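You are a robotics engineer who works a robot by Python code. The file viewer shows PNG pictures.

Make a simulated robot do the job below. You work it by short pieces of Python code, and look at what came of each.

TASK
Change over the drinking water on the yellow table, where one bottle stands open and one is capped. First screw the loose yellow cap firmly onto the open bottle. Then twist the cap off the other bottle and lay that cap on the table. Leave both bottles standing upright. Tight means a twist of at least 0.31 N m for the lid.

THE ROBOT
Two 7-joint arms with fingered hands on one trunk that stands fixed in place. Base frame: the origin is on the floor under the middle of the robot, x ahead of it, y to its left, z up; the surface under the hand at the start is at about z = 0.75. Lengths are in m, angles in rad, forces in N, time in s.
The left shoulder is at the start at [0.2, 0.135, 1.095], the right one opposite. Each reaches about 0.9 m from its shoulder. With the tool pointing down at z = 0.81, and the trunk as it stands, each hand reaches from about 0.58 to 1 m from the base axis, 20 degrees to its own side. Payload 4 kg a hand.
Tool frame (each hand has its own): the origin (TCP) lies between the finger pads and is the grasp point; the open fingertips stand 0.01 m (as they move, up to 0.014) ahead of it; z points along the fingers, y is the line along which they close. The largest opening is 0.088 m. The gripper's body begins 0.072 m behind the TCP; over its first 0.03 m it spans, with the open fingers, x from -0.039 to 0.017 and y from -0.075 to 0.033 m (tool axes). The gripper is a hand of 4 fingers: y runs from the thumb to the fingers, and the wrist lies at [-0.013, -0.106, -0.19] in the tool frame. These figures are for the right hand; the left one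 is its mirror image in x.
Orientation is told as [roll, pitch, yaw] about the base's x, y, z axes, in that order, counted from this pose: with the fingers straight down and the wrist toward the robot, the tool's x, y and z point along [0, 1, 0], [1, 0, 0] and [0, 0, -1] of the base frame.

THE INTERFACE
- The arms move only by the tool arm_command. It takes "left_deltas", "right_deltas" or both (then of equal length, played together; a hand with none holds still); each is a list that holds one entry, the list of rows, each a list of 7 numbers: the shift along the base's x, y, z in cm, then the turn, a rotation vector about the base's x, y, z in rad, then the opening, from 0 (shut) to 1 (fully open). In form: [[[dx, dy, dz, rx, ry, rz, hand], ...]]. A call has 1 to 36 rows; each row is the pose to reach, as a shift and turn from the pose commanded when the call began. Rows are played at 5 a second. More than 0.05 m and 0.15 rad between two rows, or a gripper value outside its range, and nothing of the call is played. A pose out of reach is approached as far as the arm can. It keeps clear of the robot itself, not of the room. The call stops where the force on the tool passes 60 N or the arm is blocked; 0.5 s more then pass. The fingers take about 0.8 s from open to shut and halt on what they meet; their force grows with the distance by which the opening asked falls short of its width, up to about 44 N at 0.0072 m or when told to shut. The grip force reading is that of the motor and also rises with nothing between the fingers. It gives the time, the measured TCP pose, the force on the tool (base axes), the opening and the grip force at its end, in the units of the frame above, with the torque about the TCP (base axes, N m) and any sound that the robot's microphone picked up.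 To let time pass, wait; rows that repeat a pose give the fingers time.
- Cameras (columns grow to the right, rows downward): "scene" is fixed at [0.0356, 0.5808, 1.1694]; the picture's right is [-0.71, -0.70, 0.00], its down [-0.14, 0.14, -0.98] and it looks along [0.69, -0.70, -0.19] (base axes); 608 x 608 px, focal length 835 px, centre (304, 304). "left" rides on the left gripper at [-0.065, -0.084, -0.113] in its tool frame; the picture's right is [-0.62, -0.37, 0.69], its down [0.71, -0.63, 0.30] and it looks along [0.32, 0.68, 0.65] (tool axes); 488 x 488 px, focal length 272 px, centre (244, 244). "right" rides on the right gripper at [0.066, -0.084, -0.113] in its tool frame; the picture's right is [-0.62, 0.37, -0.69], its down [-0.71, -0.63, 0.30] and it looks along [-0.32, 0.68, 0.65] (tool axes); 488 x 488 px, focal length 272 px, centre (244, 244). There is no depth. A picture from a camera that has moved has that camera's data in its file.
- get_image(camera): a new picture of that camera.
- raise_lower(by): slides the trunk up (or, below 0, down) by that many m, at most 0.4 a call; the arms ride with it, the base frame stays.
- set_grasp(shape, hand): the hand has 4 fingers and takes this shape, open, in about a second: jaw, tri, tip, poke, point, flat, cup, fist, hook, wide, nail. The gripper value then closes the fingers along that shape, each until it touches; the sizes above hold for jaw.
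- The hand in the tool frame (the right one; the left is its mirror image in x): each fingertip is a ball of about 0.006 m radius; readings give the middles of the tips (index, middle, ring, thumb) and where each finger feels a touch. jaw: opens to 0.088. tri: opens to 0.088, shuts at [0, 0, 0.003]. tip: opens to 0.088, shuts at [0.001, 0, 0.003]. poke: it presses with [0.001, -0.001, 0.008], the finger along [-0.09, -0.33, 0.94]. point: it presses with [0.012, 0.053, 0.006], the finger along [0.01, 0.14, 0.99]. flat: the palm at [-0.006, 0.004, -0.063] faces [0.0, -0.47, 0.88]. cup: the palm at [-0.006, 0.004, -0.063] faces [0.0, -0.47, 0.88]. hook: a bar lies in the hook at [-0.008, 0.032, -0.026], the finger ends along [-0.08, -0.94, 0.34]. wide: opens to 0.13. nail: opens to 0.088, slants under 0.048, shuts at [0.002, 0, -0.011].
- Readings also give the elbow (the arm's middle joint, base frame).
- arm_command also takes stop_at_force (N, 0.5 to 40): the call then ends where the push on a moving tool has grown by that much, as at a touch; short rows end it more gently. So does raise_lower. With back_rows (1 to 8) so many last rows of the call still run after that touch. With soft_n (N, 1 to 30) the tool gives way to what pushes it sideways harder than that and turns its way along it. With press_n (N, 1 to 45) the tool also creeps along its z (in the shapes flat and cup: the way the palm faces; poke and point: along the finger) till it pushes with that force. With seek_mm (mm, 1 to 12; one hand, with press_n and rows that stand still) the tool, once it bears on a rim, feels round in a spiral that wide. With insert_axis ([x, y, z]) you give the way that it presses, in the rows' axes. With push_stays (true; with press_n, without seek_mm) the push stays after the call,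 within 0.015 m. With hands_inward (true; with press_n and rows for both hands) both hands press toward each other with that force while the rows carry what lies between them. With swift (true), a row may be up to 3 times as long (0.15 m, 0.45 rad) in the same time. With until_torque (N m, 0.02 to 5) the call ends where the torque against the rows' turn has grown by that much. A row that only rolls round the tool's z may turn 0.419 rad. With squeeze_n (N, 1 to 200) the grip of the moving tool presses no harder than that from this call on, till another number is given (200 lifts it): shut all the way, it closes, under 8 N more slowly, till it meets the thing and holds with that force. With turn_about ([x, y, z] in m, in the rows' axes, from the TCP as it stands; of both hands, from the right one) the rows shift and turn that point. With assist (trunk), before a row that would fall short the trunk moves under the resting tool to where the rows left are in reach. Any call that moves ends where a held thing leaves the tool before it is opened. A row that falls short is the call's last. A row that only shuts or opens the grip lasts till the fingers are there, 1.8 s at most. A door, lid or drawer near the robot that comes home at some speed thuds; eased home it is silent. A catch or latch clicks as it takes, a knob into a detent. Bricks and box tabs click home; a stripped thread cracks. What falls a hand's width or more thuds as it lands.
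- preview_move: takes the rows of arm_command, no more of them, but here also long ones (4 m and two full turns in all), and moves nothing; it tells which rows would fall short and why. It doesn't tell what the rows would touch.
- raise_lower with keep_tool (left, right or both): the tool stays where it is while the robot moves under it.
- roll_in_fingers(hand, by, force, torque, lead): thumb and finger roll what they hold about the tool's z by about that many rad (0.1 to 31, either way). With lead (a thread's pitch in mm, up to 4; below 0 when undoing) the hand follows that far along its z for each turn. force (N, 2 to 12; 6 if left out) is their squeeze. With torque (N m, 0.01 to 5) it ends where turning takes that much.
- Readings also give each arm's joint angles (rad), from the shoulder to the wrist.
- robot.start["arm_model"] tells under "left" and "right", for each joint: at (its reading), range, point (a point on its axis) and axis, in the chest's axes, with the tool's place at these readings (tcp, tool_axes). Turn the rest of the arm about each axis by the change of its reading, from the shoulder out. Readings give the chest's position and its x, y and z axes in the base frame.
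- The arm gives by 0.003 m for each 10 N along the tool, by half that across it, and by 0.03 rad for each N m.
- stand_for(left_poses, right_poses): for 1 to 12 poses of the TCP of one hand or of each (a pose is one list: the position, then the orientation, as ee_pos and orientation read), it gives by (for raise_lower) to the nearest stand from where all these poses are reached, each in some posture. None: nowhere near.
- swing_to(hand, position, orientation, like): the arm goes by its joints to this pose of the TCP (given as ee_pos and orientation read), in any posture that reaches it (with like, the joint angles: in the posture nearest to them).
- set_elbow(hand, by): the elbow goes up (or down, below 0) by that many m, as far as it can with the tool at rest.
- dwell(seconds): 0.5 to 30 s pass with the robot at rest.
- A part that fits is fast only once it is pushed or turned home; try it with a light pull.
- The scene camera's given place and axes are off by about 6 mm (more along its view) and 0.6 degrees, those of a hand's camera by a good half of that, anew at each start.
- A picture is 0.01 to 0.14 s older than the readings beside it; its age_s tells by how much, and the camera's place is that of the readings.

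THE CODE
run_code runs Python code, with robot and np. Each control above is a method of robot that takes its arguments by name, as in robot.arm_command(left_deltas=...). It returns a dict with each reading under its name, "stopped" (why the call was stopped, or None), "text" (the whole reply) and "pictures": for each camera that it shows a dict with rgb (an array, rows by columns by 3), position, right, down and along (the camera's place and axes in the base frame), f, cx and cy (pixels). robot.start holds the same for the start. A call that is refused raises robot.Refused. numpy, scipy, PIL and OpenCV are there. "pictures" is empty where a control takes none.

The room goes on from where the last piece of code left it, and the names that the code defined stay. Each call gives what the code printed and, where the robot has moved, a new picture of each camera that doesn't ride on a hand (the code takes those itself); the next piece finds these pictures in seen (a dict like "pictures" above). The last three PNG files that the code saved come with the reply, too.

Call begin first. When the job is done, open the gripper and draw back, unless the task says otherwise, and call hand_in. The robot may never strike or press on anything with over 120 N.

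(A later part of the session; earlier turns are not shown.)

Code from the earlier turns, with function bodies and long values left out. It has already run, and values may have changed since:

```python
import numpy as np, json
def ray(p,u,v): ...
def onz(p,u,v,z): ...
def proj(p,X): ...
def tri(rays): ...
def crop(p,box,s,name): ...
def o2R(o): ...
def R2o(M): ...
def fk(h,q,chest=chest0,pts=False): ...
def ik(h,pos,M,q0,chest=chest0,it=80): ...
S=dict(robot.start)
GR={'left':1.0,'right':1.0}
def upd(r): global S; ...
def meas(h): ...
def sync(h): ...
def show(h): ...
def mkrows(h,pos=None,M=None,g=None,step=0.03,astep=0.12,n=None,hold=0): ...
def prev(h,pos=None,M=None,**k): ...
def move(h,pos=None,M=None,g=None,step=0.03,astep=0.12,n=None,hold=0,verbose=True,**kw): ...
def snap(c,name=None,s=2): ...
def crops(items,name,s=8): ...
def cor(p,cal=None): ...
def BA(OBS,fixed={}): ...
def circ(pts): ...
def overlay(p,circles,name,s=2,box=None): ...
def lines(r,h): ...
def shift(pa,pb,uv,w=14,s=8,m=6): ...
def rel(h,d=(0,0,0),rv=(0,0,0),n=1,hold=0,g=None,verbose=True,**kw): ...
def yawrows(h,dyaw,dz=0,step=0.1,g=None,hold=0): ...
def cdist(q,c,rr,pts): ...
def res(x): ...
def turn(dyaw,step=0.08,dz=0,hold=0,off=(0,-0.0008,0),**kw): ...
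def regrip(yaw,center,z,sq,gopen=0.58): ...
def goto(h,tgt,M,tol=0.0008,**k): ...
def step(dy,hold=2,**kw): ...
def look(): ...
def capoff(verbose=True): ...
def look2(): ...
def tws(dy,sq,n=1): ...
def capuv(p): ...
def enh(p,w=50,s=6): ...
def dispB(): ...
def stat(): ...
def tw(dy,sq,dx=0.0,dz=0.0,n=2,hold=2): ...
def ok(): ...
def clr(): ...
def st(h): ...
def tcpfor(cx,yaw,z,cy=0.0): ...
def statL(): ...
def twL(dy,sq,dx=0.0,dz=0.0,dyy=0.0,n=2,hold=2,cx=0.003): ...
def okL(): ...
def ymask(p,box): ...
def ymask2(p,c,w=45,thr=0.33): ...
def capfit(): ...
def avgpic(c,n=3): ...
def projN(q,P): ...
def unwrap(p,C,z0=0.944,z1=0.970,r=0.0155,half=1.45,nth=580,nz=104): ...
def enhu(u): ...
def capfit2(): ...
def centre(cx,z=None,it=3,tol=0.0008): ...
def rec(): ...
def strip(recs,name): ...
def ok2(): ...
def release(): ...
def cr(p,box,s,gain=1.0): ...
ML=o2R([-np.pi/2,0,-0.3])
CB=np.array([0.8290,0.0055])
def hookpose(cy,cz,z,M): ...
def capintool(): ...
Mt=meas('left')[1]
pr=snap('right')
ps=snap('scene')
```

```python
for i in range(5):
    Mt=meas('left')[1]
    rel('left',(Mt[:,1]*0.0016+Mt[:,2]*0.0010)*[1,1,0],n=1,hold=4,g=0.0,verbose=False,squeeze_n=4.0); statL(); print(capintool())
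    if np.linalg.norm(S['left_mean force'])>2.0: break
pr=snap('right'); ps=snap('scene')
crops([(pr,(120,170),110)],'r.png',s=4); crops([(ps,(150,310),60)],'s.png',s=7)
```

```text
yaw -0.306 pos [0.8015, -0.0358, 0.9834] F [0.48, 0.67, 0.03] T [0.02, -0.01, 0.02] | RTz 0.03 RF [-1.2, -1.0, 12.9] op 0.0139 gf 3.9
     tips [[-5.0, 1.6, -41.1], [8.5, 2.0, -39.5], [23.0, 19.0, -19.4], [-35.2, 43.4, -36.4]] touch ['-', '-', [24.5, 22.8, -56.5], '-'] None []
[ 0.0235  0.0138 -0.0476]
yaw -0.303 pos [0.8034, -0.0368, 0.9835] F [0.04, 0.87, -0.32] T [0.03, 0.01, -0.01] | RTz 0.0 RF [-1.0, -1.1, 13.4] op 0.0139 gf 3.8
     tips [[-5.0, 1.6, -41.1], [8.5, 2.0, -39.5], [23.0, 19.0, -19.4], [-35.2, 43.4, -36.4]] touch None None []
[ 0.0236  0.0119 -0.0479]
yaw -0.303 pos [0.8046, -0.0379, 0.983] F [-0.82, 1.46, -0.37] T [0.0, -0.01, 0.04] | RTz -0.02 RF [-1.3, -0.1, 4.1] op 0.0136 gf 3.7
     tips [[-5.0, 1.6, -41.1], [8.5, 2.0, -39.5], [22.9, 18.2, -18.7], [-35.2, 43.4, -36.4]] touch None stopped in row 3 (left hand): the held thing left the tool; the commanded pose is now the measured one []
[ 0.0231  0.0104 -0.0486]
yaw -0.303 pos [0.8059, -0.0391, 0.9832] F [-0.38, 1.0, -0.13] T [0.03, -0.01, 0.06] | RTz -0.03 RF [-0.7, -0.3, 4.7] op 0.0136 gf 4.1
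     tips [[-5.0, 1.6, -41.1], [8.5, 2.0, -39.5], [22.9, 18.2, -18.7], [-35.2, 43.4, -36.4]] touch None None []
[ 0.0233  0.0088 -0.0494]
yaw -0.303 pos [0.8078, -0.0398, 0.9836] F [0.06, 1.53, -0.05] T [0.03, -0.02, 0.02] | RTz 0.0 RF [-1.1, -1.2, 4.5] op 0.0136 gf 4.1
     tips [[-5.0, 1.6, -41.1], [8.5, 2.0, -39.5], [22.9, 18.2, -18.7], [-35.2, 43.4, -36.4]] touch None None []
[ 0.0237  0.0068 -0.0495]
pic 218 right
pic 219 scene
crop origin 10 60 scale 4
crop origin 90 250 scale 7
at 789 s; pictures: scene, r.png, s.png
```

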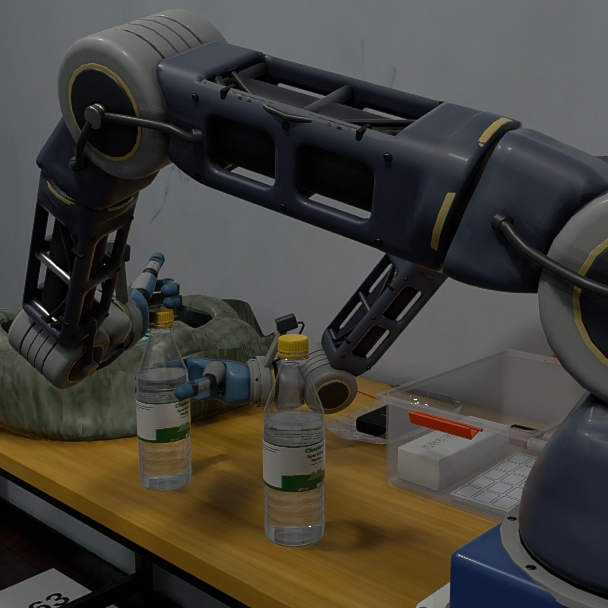

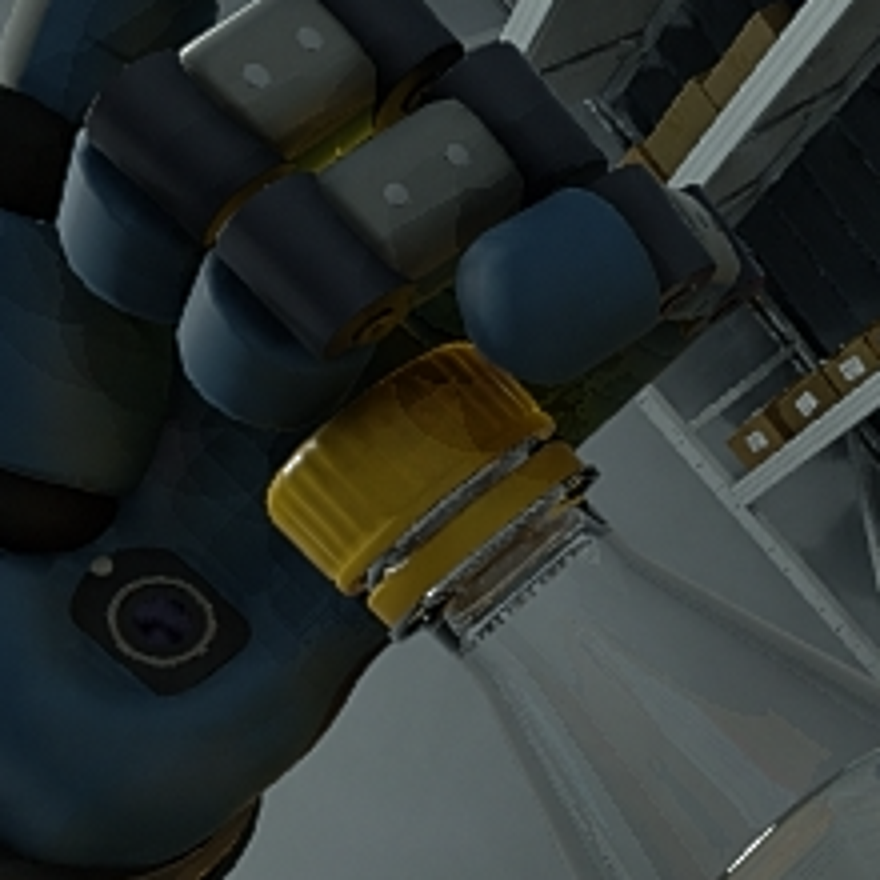

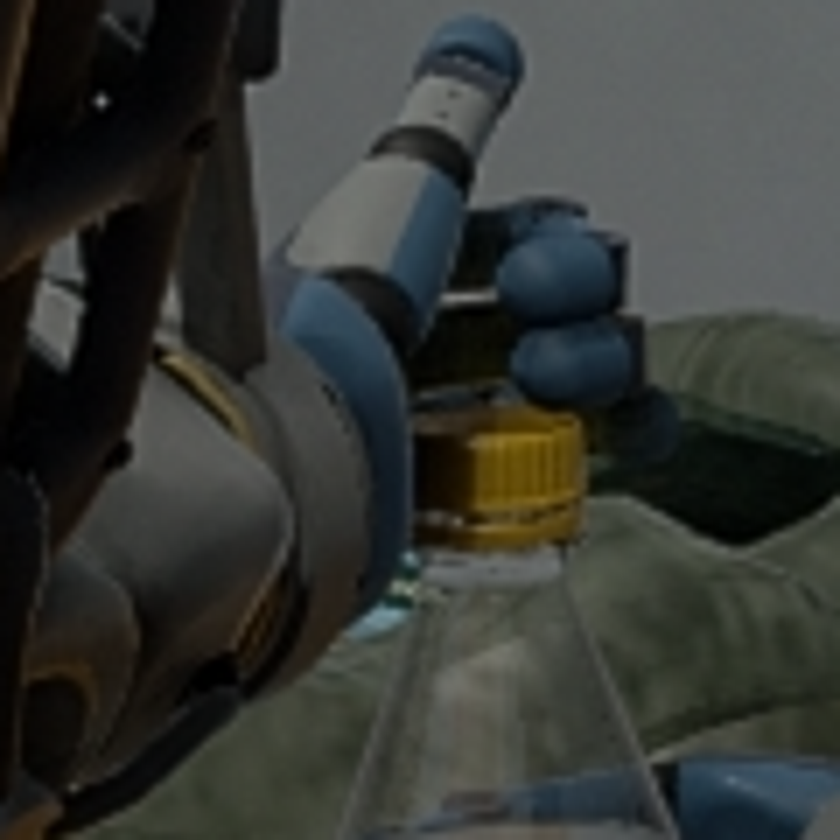

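```python
def pressR(F=12):
    for i in range(6):
        rel('right',hold=2,g=0.0,verbose=False) if i==0 else None
        fz=S['right_mean force'][2]
        if fz>F: break
        rel('right',(0,0,-min(0.003,max(0.001,(F-fz)*0.0004))),hold=3,g=0.0,verbose=False)
    print('right F',S['right_mean force'],S['right_ee_pos'],S['right_grasp_force'])
rel('left',hold=5,g=1.0,verbose=False)
Mt=meas('left')[1]
rel('left',(-Mt[:,1]*0.003-Mt[:,2]*0.001)*[1,1,0]+[0,0,-0.001],hold=3,verbose=False); statL(); print(capintool())
pressR(12)
rel('left',hold=8,g=0.0,verbose=False,squeeze_n=6.0); statL(); print(capintool())
pr=snap('right'); ps=snap('scene')
crops([(pr,(120,170),110)],'r.png',s=4); crops([(ps,(150,310),60)],'s.png',s=7)
```

```text
yaw -0.308 pos [0.8055, -0.0385, 0.9814] F [1.66, 0.92, 0.48] T [0.07, -0.03, -0.09] | RTz 0.06 RF [-2.1, -1.8, 2.5] op 0.0398 gf 0.0
     tips [[-6.7, 27.8, -13.2], [7.8, 30.7, -9.2], [23.1, 25.9, -12.5], [-40.9, 39.3, -34.5]] touch None None []
[ 0.0216  0.0091 -0.049 ]
right F [-1.64, -1.29, 12.62] [0.8327, 0.0055, 0.8709] 36.2
yaw -0.308 pos [0.8056, -0.0385, 0.9816] F [2.36, 1.33, 0.56] T [0.06, -0.05, -0.07] | RTz 0.05 RF [-2.0, -1.1, 13.6] op 0.008 gf 6.1
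     tips [[-6.7, 2.1, -43.8], [8.1, 3.0, -41.8], [22.8, 7.2, -27.7], [-33.1, 45.0, -37.6]] touch ['-', '-', [25.4, 22.3, -54.5], '-'] None []
[ 0.0218  0.009  -0.0489]
pic 220 right
pic 221 scene
crop origin 10 60 scale 4
crop origin 90 250 scale 7
at 801 s; pictures: scene, r.png, s.png
```

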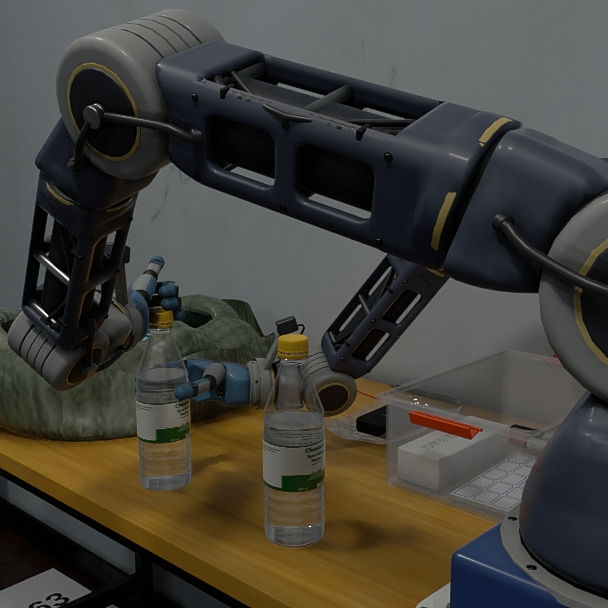

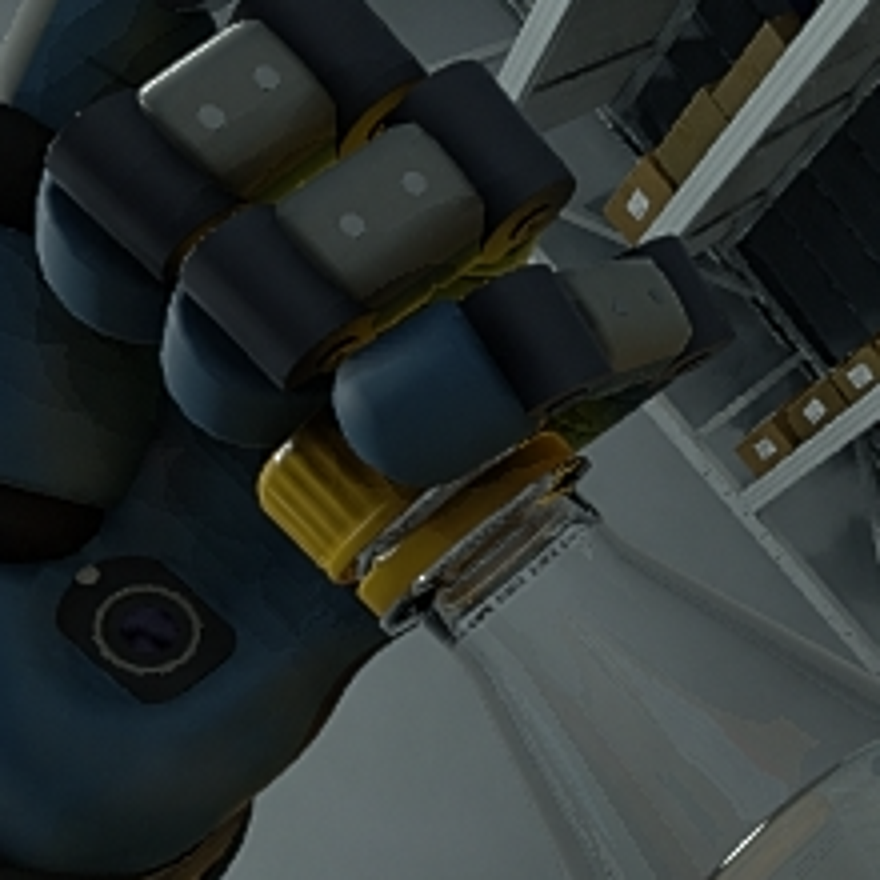

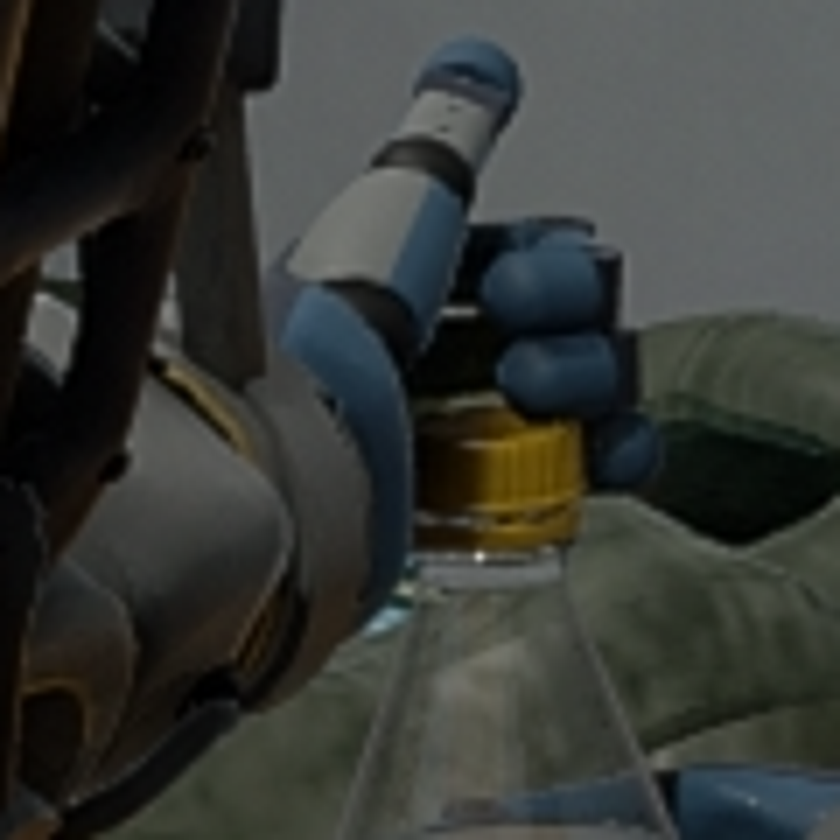

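```python
CT=np.array([0.022,0.009,-0.049])
def hk(dy,sq,d=(0,0,0),n=1,hold=3,**kw):
    pt,Mt=meas('left'); d=np.array(d,float)
    rows=[list(map(float,np.r_[d*100*k/n,0,0,dy*k/n,0.0])) for k in range(1,n+1)]; rows+=[rows[-1]]*hold
    upd(robot.arm_command(left_deltas=[rows],squeeze_n=float(sq),turn_about=[float(v) for v in Mt@CT],**kw)); GR['left']=0.0; sync('left')
    pt,Mt=meas('left'); F=np.array(S['left_mean force']); Tc=np.array(S['left_torque'])+np.cross(-Mt@CT,F)
    tp=np.array(S['left_fingertips'])*1000; tch='left_touch' in S['text']
    print('yaw %.3f'%S['left_orientation'][2],'cap',(capintool()*1000).round(1),'F',F,'Tcap',Tc.round(2),'| RTz',S['right_torque'][2],'RF',S['right_mean force'],'op',S['left_opening'],'gf',S['left_grasp_force'])
    print('     mid',tp[1].round(1),'ring',tp[2].round(1),'touch',[('-' if t is None else (np.array(t)*1000).round(1).tolist()) for t in S['left_touch']] if tch else None,S['stopped'],[l for l in S['text'].split('\n') if 'sound' in l.lower() or 'heard' in l.lower()])
    return -(Tc[2]-S['right_torque'][2])/2
for sq in (15,25,35,44):
    hk(0,sq,hold=7)
    if np.linalg.norm(S['left_mean force'])>7 or S['stopped']: break
pr=snap('right'); ps=snap('scene')
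crops([(pr,(120,170),110)],'r.png',s=4); crops([(ps,(150,310),60)],'s.png',s=7)
```

```text
yaw -0.308 cap [ 21.3   8.8 -49.3] F [2.75 0.82 0.14] Tcap [-0.03  0.04 -0.01] | RTz -0.02 RF [-2.78, -1.06, 14.01] op 0.0062 gf 14.7
     mid [  9.8   0.1 -47.6] ring [ 21.6   6.  -29.8] touch ['-', '-', [21.6, 6.2, -33.5], '-'] None []
yaw -0.308 cap [ 22.2   9.5 -49.1] F [3.43 0.06 0.03] Tcap [-0.06 -0.03  0.07] | RTz -0.07 RF [-3.6, -0.56, 13.92] op 0.0059 gf 25.1
     mid [  9.1  -1.4 -57.1] ring [ 23.1   4.6 -29.9] touch ['-', '-', [22.8, 3.0, -33.9], '-'] None []
yaw -0.308 cap [ 22.4   9.4 -49. ] F [ 4.12 -0.28 -0.17] Tcap [-0.03 -0.    0.1 ] | RTz -0.09 RF [-4.26, -0.32, 14.48] op 0.0055 gf 35.5
     mid [  9.1  -1.4 -57.1] ring [ 23.3   2.6 -31. ] touch ['-', '-', [23.1, 2.8, -33.4], '-'] None []
yaw -0.308 cap [ 22.4   9.1 -49.4] F [ 4.48 -1.05 -0.13] Tcap [-0.06 -0.03  0.11] | RTz -0.1 RF [-4.91, -0.15, 14.76] op 0.0053 gf 44.0
     mid [  9.4  -1.1 -56.9] ring [ 22.8   2.2 -31.4] touch ['-', '-', [23.1, 2.6, -33.4], '-'] None []
pic 222 right
pic 223 scene
crop origin 10 60 scale 4
crop origin 90 250 scale 7
at 808 s; pictures: scene, r.png, s.png
```

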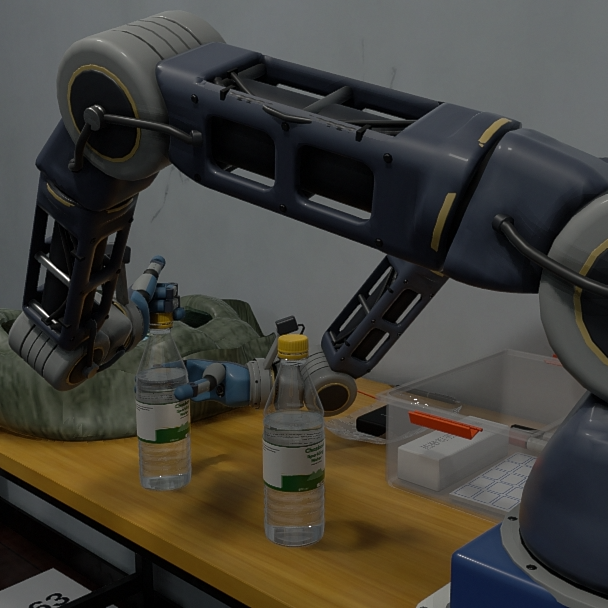

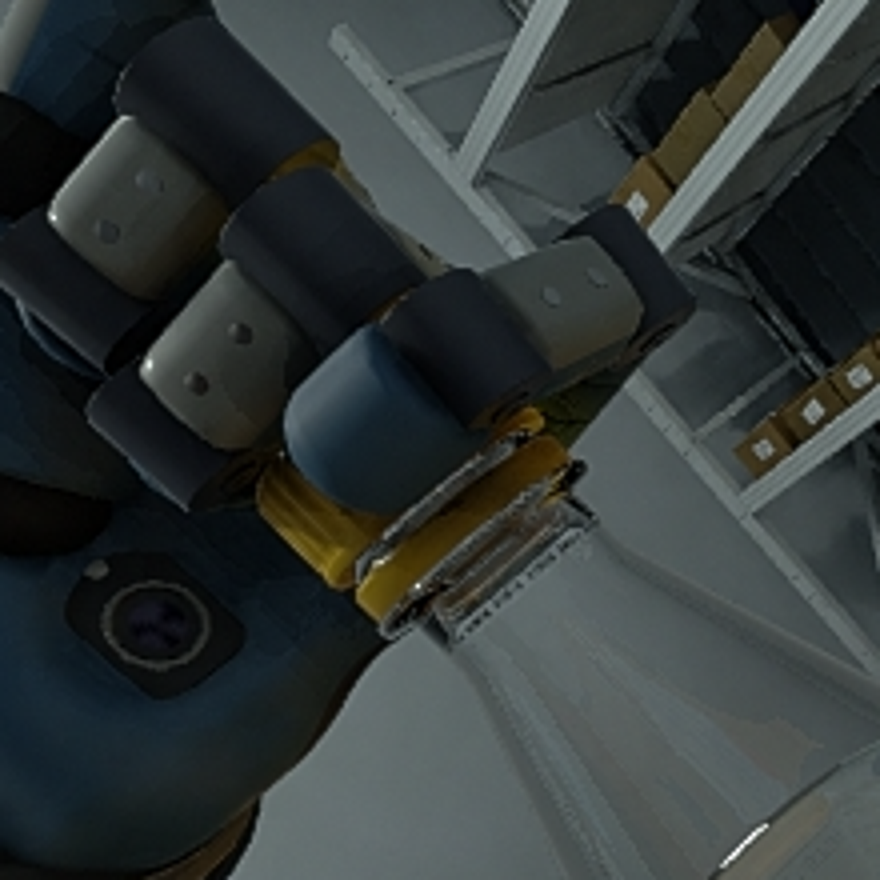

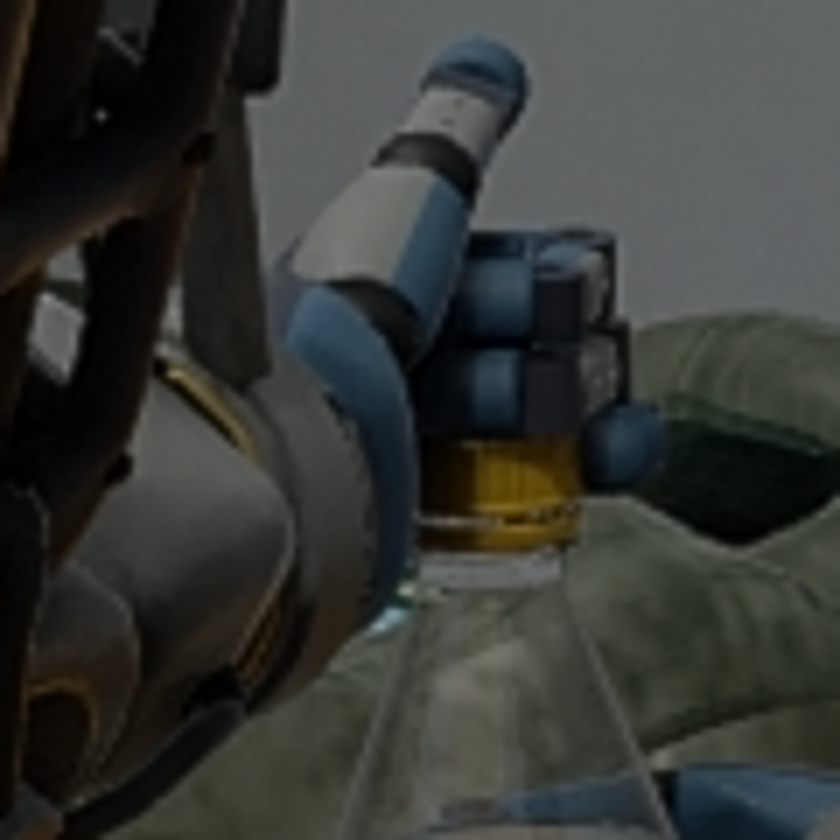

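```python
def relief(gain=0.0004,mx=0.002):
    F=np.array(S['left_mean force']); d=np.r_[F[:2]*gain,0]; n=np.linalg.norm(d)
    return d*min(1,mx/max(n,1e-9))
for i in range(8):
    T=hk(0.04,44,d=relief())
    if np.linalg.norm(S['left_mean force'])>9 or S['stopped'] or T>0.7: break
pr=snap('right'); ps=snap('scene')
crops([(pr,(120,170),110)],'r.png',s=4)
```

```text
yaw -0.268 cap [ 22.1   7.4 -51.6] F [ 3.06 -1.03 -0.05] Tcap [-0.08 -0.04  0.07] | RTz -0.12 RF [-3.66, 0.13, 13.92] op 0.0051 gf 44.1
     mid [  9.4  -1.1 -56.9] ring [ 22.    0.5 -31.2] touch ['-', '-', [21.9, 0.4, -34.6], '-'] None []
yaw -0.227 cap [ 22.8   5.5 -50.4] F [ 2.7  -1.52 -0.02] Tcap [-0.03 -0.01  0.1 ] | RTz -0.13 RF [-2.57, 0.26, 13.94] op 0.0049 gf 44.0
     mid [  9.4  -1.1 -56.9] ring [ 21.1  -0.6 -33.1] touch ['-', '-', [21.8, -0.6, -35.2], '-'] None []
yaw -0.189 cap [ 22.1   5.  -50.3] F [ 2.23 -2.34 -0.37] Tcap [-0.07  0.04  0.15] | RTz -0.07 RF [-2.58, 0.72, 13.42] op 0.0033 gf 44.1
     mid [  9.4  -1.1 -56.9] ring [ 21.9  -2.7 -33.8] touch ['-', '-', [21.7, -3.1, -37.4], '-'] None []
yaw -0.150 cap [ 21.7   6.2 -52. ] F [ 3.11 -1.6   0.48] Tcap [-0.06  0.06  0.1 ] | RTz -0.07 RF [-3.54, 0.98, 13.78] op 0.0029 gf 43.8
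     mid [  9.4  -1.1 -56.9] ring [ 21.4  -3.9 -35.1] touch ['-', '-', [22.2, -3.6, -36.7], '-'] None []
yaw -0.107 cap [ 22.    2.2 -51.9] F [ 2.36 -1.37 -0.01] Tcap [-0.03  0.06  0.1 ] | RTz -0.11 RF [-2.61, 0.94, 13.33] op 0.0029 gf 44.4
     mid [  9.4  -1.1 -56.9] ring [ 21.6  -6.  -35.6] touch ['-', '-', [22.3, -5.5, -38.9], '-'] None []
yaw -0.064 cap [ 21.8   0.8 -53.1] F [ 2.32 -0.64  0.58] Tcap [-0.08 -0.02  0.09] | RTz -0.07 RF [-2.65, 0.66, 13.04] op 0.0024 gf 43.9
     mid [  9.4  -1.1 -56.9] ring [ 22.3  -8.  -36.9] touch ['-', '-', [21.1, -6.8, -38.6], '-'] None []
yaw -0.024 cap [ 22.2   1.5 -53.5] F [ 1.71 -1.58  0.14] Tcap [-0.07 -0.    0.04] | RTz -0.09 RF [-1.82, 1.0, 13.39] op 0.0023 gf 43.7
     mid [  9.4  -1.1 -56.9] ring [ 22.3  -8.  -36.9] touch ['-', '-', [22.2, -7.3, -39.8], '-'] None []
yaw 0.011 cap [ 23.2   0.1 -53.8] F [ 2.54 -0.85 -0.02] Tcap [-0.07  0.04  0.09] | RTz -0.04 RF [-1.63, 0.91, 12.96] op 0.0017 gf 43.3
     mid [  9.4  -1.1 -56.9] ring [ 22.4 -10.3 -37.7] touch ['-', '-', [21.9, -8.3, -41.5], '-'] None []
pic 224 right
pic 225 scene
crop origin 10 60 scale 4
at 816 s; pictures: scene, r.png
```

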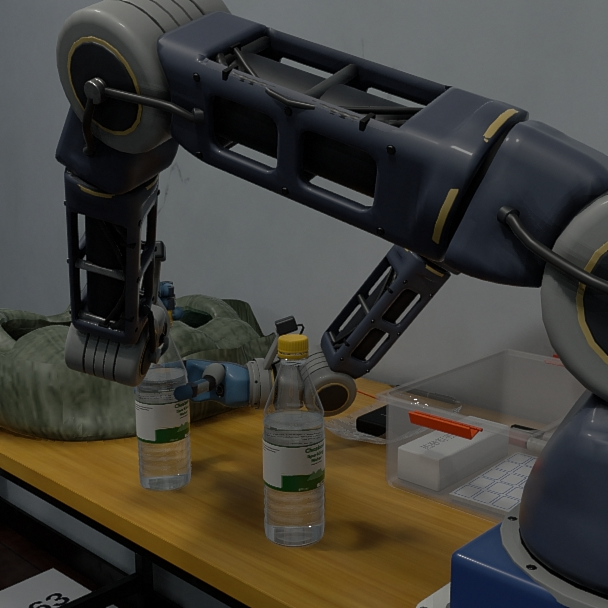

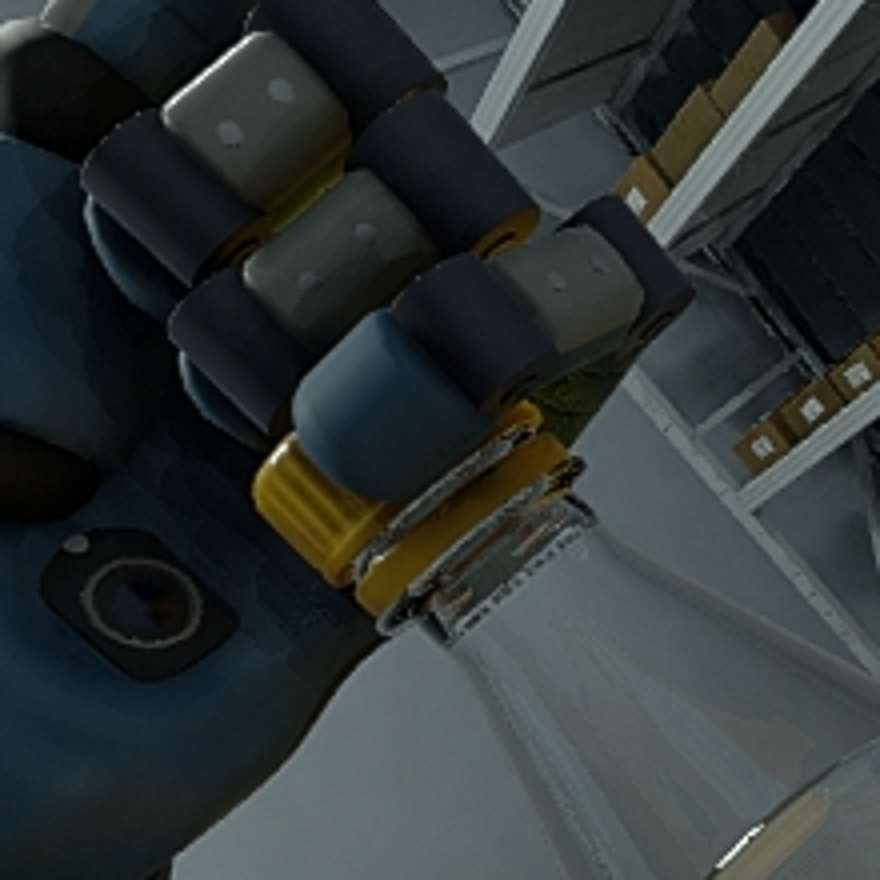

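```python
def clrA():
    P=fk('left',S['left_joint angles'],np.array(S['chest position']),pts=True)[2]
    return np.hypot(P[5][0]-0.621,P[5][1]+0.006).round(3),P[5].round(3)
for i in range(7):
    CT=capintool()
    T=hk(0.04,44,d=relief(0.0003)); print('   T',round(T,2),clrA())
    if np.linalg.norm(S['left_mean force'])>9 or S['stopped'] or T>0.7: break
pr=snap('right'); ps=snap('scene'); pl=snap('left','l.png')
crops([(pr,(120,170),110)],'r.png',s=4)
```

```text
yaw 0.053 cap [ 21.6  -0.3 -54.3] F [ 2.57 -1.42  0.09] Tcap [-0.03  0.03  0.06] | RTz -0.09 RF [-2.57, 0.98, 12.93] op 0.0015 gf 44.3
     mid [  9.4  -1.1 -56.9] ring [ 22.9 -11.  -38.6] touch ['-', '-', [21.8, -10.2, -42.2], '-'] None []
   T -0.08 (np.float64(0.169), array([0.715, 0.135, 0.971]))
yaw 0.092 cap [ 22.6   0.3 -55.1] F [ 2.86 -1.74  0.15] Tcap [-0.09  0.05  0.05] | RTz -0.06 RF [-2.76, 0.82, 13.43] op 0.0013 gf 44.3
     mid [  9.4  -1.1 -56.9] ring [ 22.  -11.5 -40. ] touch ['-', '-', [22.1, -9.8, -42.5], '-'] None []
   T -0.05 (np.float64(0.163), array([0.71, 0.13, 0.97]))
yaw 0.134 cap [ 23.   -0.6 -54.6] F [ 2.61 -1.81  0.48] Tcap [-0.07  0.05  0.04] | RTz -0.09 RF [-2.34, 1.09, 13.33] op 0.001 gf 43.8
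     mid [  9.4  -1.1 -56.9] ring [ 22.9 -13.8 -41.2] touch ['-', '-', [22.4, -11.4, -43.9], '-'] None []
   T -0.06 (np.float64(0.156), array([0.706, 0.125, 0.97 ]))
yaw 0.176 cap [ 21.6  -1.5 -55.3] F [ 2.17 -1.4  -0.06] Tcap [-0.05  0.    0.05] | RTz -0.12 RF [-1.6, 0.63, 13.08] op 0.001 gf 44.1
     mid [  9.4  -1.1 -56.9] ring [ 23.2 -13.6 -42.7] touch ['-', '-', [21.6, -12.0, -45.0], '-'] None []
   T -0.09 (np.float64(0.149), array([0.702, 0.118, 0.971]))
yaw 0.219 cap [ 21.6  -1.5 -58.1] F [ 0.88 -2.37  0.46] Tcap [-0.1   0.04  0.09] | RTz -0.09 RF [-1.12, 1.52, 12.51] op 0.0006 gf 44.2
     mid [  9.4  -1.1 -56.9] ring [ 21.7 -15.3 -44.3] touch ['-', '-', [21.9, -13.9, -45.9], '-'] None []
   T -0.09 (np.float64(0.142), array([0.698, 0.113, 0.97 ]))
yaw 0.255 cap [ 21.8  -2.3 -57. ] F [ 1.15 -1.99 -0.12] Tcap [-0.07  0.02  0.07] | RTz -0.04 RF [-1.56, 0.78, 12.72] op 0.0 gf 44.4
     mid [  9.4  -1.1 -56.9] ring [ 22.1 -15.6 -43.8] touch ['-', '-', [21.6, -13.7, -47.2], '-'] None []
   T -0.06 (np.float64(0.136), array([0.696, 0.108, 0.972]))
yaw 0.295 cap [ 21.3  -5.2 -58.4] F [ 1.62 -1.21 -0.02] Tcap [-0.05 -0.01  0.02] | RTz -0.03 RF [-1.15, 0.97, 13.13] op 0.0 gf 44.2
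     mid [  9.4  -1.1 -56.9] ring [ 21.6 -15.8 -47.1] touch ['-', '-', [21.8, -15.5, -47.2], '-'] None []
   T -0.03 (np.float64(0.129), array([0.692, 0.102, 0.971]))
pic 226 right
pic 227 scene
pic 228 left
crop origin 10 60 scale 4
at 822 s; pictures: scene, l.png, r.png
```

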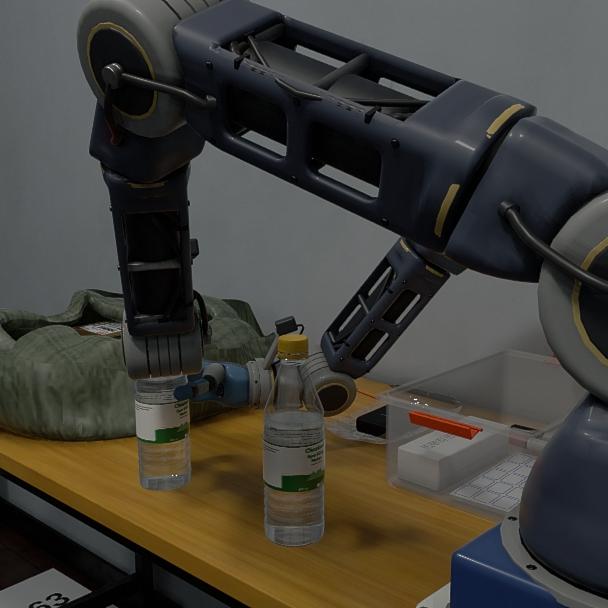

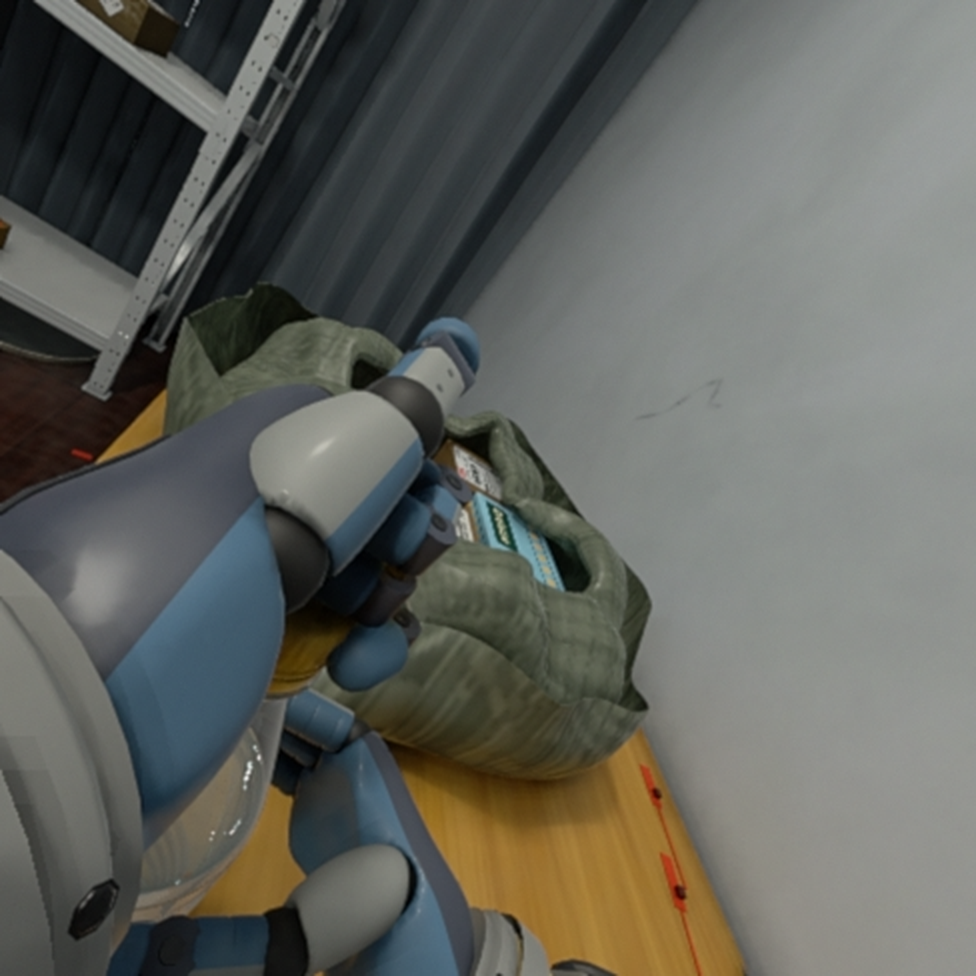

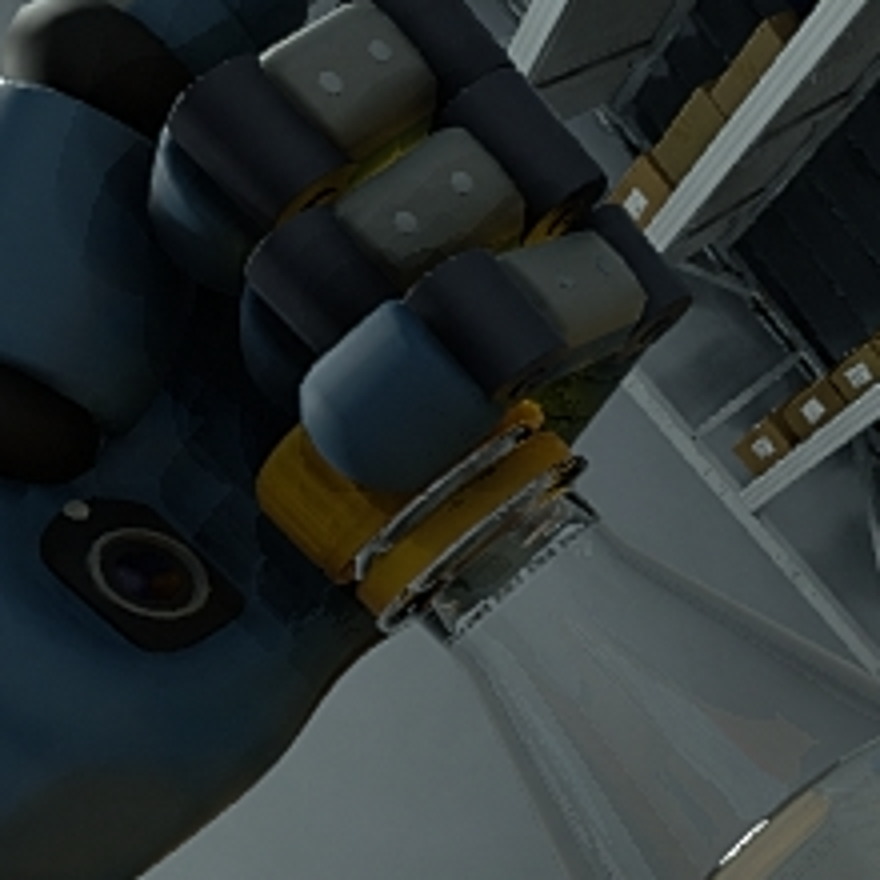

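```python
for i in range(4):
    CT=capintool()
    T=hk(0.04,44,d=relief(0.0002)); print('   T',round(T,2),clrA())
    if np.linalg.norm(S['left_mean force'])>9 or S['stopped'] or T>0.7 or clrA()[0]<0.103: break
pr=snap('right'); ps=snap('scene'); pl=snap('left','l.png')
crops([(pr,(120,170),110)],'r.png',s=4)
```

```text
yaw 0.332 cap [ 22.   -3.7 -59.3] F [1.36 0.04 0.05] Tcap [-0.05  0.03  0.01] | RTz -0.05 RF [-1.19, 0.86, 12.58] op 0.0 gf 43.9
     mid [  9.4  -1.1 -56.9] ring [ 22.4 -16.6 -47.2] touch ['-', '-', [22.3, -15.7, -48.3], '-'] None []
   T -0.03 (np.float64(0.122), array([0.689, 0.095, 0.971]))
yaw 0.372 cap [ 22.2  -3.8 -58.2] F [ 2.7 -0.1  0.6] Tcap [-0.05  0.01  0.01] | RTz -0.03 RF [-2.13, 1.0, 12.96] op 0.0 gf 43.8
     mid [  9.4  -1.1 -56.9] ring [ 21.9 -17.4 -46.9] touch ['-', '-', [22.0, -15.7, -49.4], '-'] None []
   T -0.02 (np.float64(0.116), array([0.685, 0.091, 0.971]))
yaw 0.415 cap [ 21.9  -3.4 -58.3] F [ 1.01 -1.67  0.38] Tcap [-0.13 -0.01  0.01] | RTz -0.02 RF [-1.19, 1.37, 12.79] op 0.0 gf 44.5
     mid [  9.4  -1.1 -56.9] ring [ 21.9 -18.  -48.4] touch ['-', '-', [21.6, -15.6, -48.5], '-'] None []
   T -0.01 (np.float64(0.109), array([0.681, 0.084, 0.971]))
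yaw 0.454 cap [ 23.2  -3.9 -59.1] F [ 0.06 -0.81  0.14] Tcap [-0.06 -0.   -0.01] | RTz 0.02 RF [-0.57, 1.14, 12.25] op 0.0 gf 43.7
     mid [  9.4  -1.1 -56.9] ring [ 21.9 -18.  -48.4] touch ['-', '-', [22.2, -16.8, -49.7], '-'] None []
   T 0.02 (np.float64(0.103), array([0.679, 0.079, 0.971]))
pic 229 right
pic 230 scene
pic 231 left
crop origin 10 60 scale 4
at 826 s; pictures: scene, l.png, r.png
```

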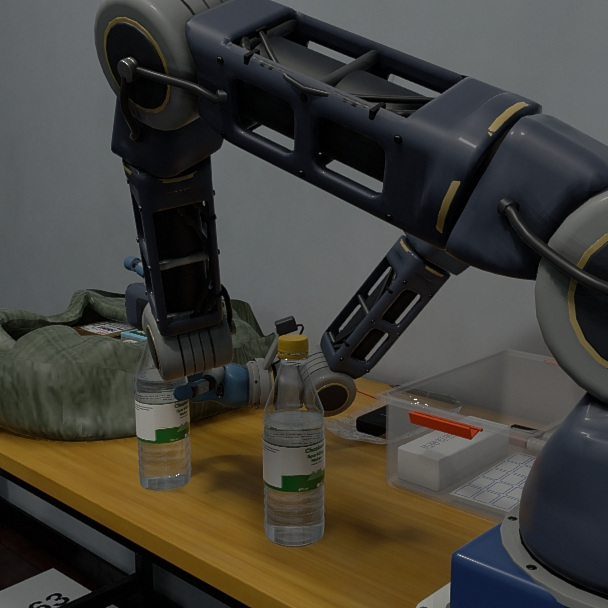

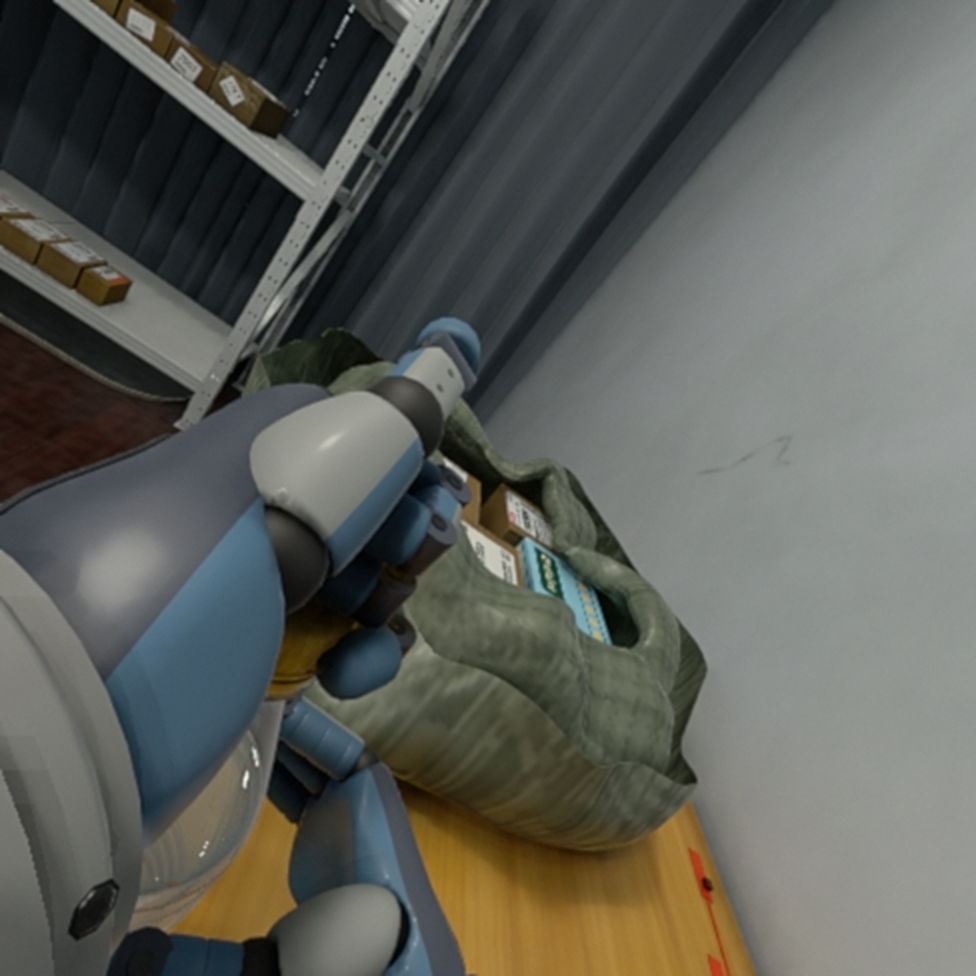

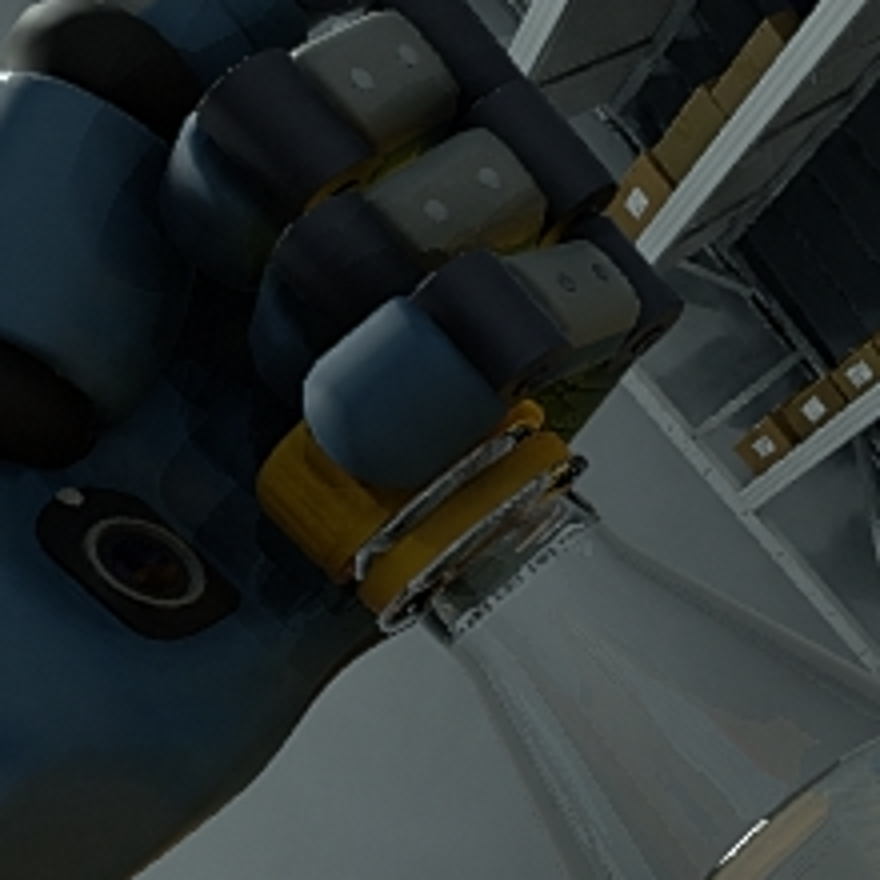

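```python
for i in range(16):
    CT=capintool()
    T=hk(-0.06,44,d=relief(0.0005),hold=2); print('   T',round(T,2))
    if np.linalg.norm(S['left_mean force'])>9 or S['stopped'] or T<-0.45: break
pr=snap('right'); crops([(pr,(120,170),110)],'r.png',s=4)
```

```text
yaw 0.404 cap [ 21.5  -3.6 -59. ] F [-1.09 -0.96 -0.01] Tcap [-0.01  0.02  0.09] | RTz -0.03 RF [0.01, 1.02, 12.53] op 0.0 gf 43.1
     mid [  9.4  -1.1 -56.9] ring [ 21.6 -19.3 -48.3] touch ['-', '-', [21.7, -16.9, -50.2], '-'] None []
   T -0.06
yaw 0.344 cap [ 21.3  -3.7 -59.9] F [ 0.26 -0.37 -0.01] Tcap [-0.01 -0.02  0.21] | RTz -0.12 RF [-0.74, 0.83, 12.59] op 0.0 gf 44.1
     mid [  9.4  -1.1 -56.9] ring [ 22.2 -18.6 -48. ] touch ['-', '-', [22.1, -17.5, -50.4], '-'] None []
   T -0.16
yaw 0.278 cap [ 22.   -3.8 -60.5] F [-0.95  0.56  0.6 ] Tcap [0.03 0.01 0.1 ] | RTz -0.14 RF [0.11, 0.93, 12.28] op 0.0 gf 44.1
     mid [  9.4  -1.1 -56.9] ring [ 22.5 -18.8 -48.4] touch ['-', '-', [22.3, -15.5, -48.8], '-'] None []
   T -0.12
yaw 0.221 cap [ 22.   -2.7 -58.7] F [ 0.75  0.86 -0.16] Tcap [0.05 0.01 0.21] | RTz -0.21 RF [-0.65, 0.54, 12.58] op 0.0 gf 44.0
     mid [  9.4  -1.1 -56.9] ring [ 21.6 -17.8 -49. ] touch ['-', '-', [21.9, -15.3, -49.5], '-'] None []
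   T -0.21
yaw 0.164 cap [ 21.7  -3.3 -58.9] F [-0.11  0.03 -0.03] Tcap [0.01 0.03 0.22] | RTz -0.22 RF [-0.41, 0.57, 12.63] op 0.0 gf 43.7
     mid [  9.4  -1.1 -56.9] ring [ 21.6 -17.8 -49. ] touch ['-', '-', [21.7, -15.1, -49.9], '-'] None []
   T -0.22
yaw 0.100 cap [ 21.2  -2.7 -60.1] F [-0.04  0.85  0.29] Tcap [-0.03 -0.01  0.27] | RTz -0.26 RF [-0.17, 0.23, 12.49] op 0.0 gf 44.0
     mid [  9.4  -1.1 -56.9] ring [ 21.6 -17.8 -49. ] touch ['-', '-', [21.3, -16.0, -49.9], '-'] None []
   T -0.26
yaw 0.045 cap [ 20.8  -2.8 -59.5] F [-0.45  1.28 -0.02] Tcap [0.   0.   0.31] | RTz -0.35 RF [0.05, 0.49, 12.5] op 0.0 gf 44.0
     mid [  9.4  -1.1 -56.9] ring [ 21.6 -17.8 -49. ] touch ['-', '-', [22.2, -15.2, -50.2], '-'] None []
   T -0.33
yaw -0.015 cap [ 22.1  -2.3 -58.3] F [-0.91  0.6   1.65] Tcap [-0.03 -0.04  0.35] | RTz -0.37 RF [0.18, 0.39, 12.49] op 0.0 gf 44.1
     mid [  9.4  -1.1 -56.9] ring [ 21.6 -18.5 -48. ] touch ['-', '-', [21.5, -16.9, -50.5], '-'] None []
   T -0.36
yaw -0.077 cap [ 22.5  -2.  -58. ] F [ 0.98 -0.68  1.14] Tcap [-0.05  0.01  0.32] | RTz -0.36 RF [-0.95, 1.29, 13.06] op 0.0 gf 43.7
     mid [  9.4  -1.1 -56.9] ring [ 21.4 -16.8 -47.7] touch ['-', '-', [21.4, -15.7, -49.2], '-'] None []
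   T -0.34
yaw -0.135 cap [ 22.3  -2.7 -58.4] F [-0.51  0.67  0.46] Tcap [-0.05  0.    0.25] | RTz -0.29 RF [0.23, -0.2, 12.41] op 0.0 gf 43.7
     mid [  9.4  -1.1 -56.9] ring [ 21.9 -19.2 -48.7] touch ['-', '-', [22.0, -14.7, -48.1], '-'] None []
   T -0.27
yaw -0.200 cap [ 21.7  -2.1 -57.8] F [ 1.15  0.03 -0.06] Tcap [-0.01 -0.03  0.24] | RTz -0.28 RF [-0.83, 0.74, 12.56] op 0.0 gf 44.0
     mid [  9.4  -1.1 -56.9] ring [ 21.9 -19.2 -48.7] touch ['-', '-', [22.1, -14.7, -48.8], '-'] None []
   T -0.26
yaw -0.257 cap [ 22.2  -3.5 -58.2] F [-0.04 -0.19  0.06] Tcap [-0.09  0.03  0.32] | RTz -0.27 RF [0.02, 0.61, 12.75] op 0.0 gf 44.1
     mid [  9.4  -1.1 -56.9] ring [ 21.9 -19.2 -48.7] touch ['-', '-', [21.7, -14.0, -49.7], '-'] None []
   T -0.3
yaw -0.318 cap [ 22.4  -3.7 -57.2] F [-1.71 -0.5   0.38] Tcap [-0.07  0.03  0.29] | RTz -0.28 RF [0.23, 0.59, 11.74] op 0.0 gf 43.7
     mid [  9.4  -1.1 -56.9] ring [ 21.9 -19.2 -48.7] touch ['-', '-', [22.1, -16.3, -49.7], '-'] None []
   T -0.29
yaw -0.374 cap [ 22.1  -2.5 -57.6] F [-0.17 -0.09 -0.61] Tcap [-0.07  0.05  0.25] | RTz -0.27 RF [-0.7, 0.36, 11.99] op 0.0 gf 43.8
     mid [  9.4  -1.1 -56.9] ring [ 21.9 -19.2 -48.7] touch ['-', '-', [22.3, -16.9, -49.9], '-'] None []
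   T -0.26
yaw -0.431 cap [ 23.3  -2.3 -58.9] F [0.81 0.75 0.  ] Tcap [-0.03  0.04  0.3 ] | RTz -0.31 RF [-0.43, 0.28, 12.09] op 0.0 gf 43.8
     mid [  9.4  -1.1 -56.9] ring [ 21.9 -19.2 -48.7] touch ['-', '-', [21.6, -16.3, -49.8], '-'] None []
   T -0.3
yaw -0.491 cap [ 22.1  -3.  -58.7] F [-0.03 -1.34 -0.08] Tcap [-0.01  0.03  0.37] | RTz -0.38 RF [-0.77, 0.59, 12.03] op 0.0 gf 44.1
     mid [  9.4  -1.1 -56.9] ring [ 22.3 -16.7 -48.6] touch ['-', '-', [22.2, -15.2, -48.6], '-'] None []
   T -0.38
pic 232 right
crop origin 10 60 scale 4
at 838 s; pictures: scene, r.png
```

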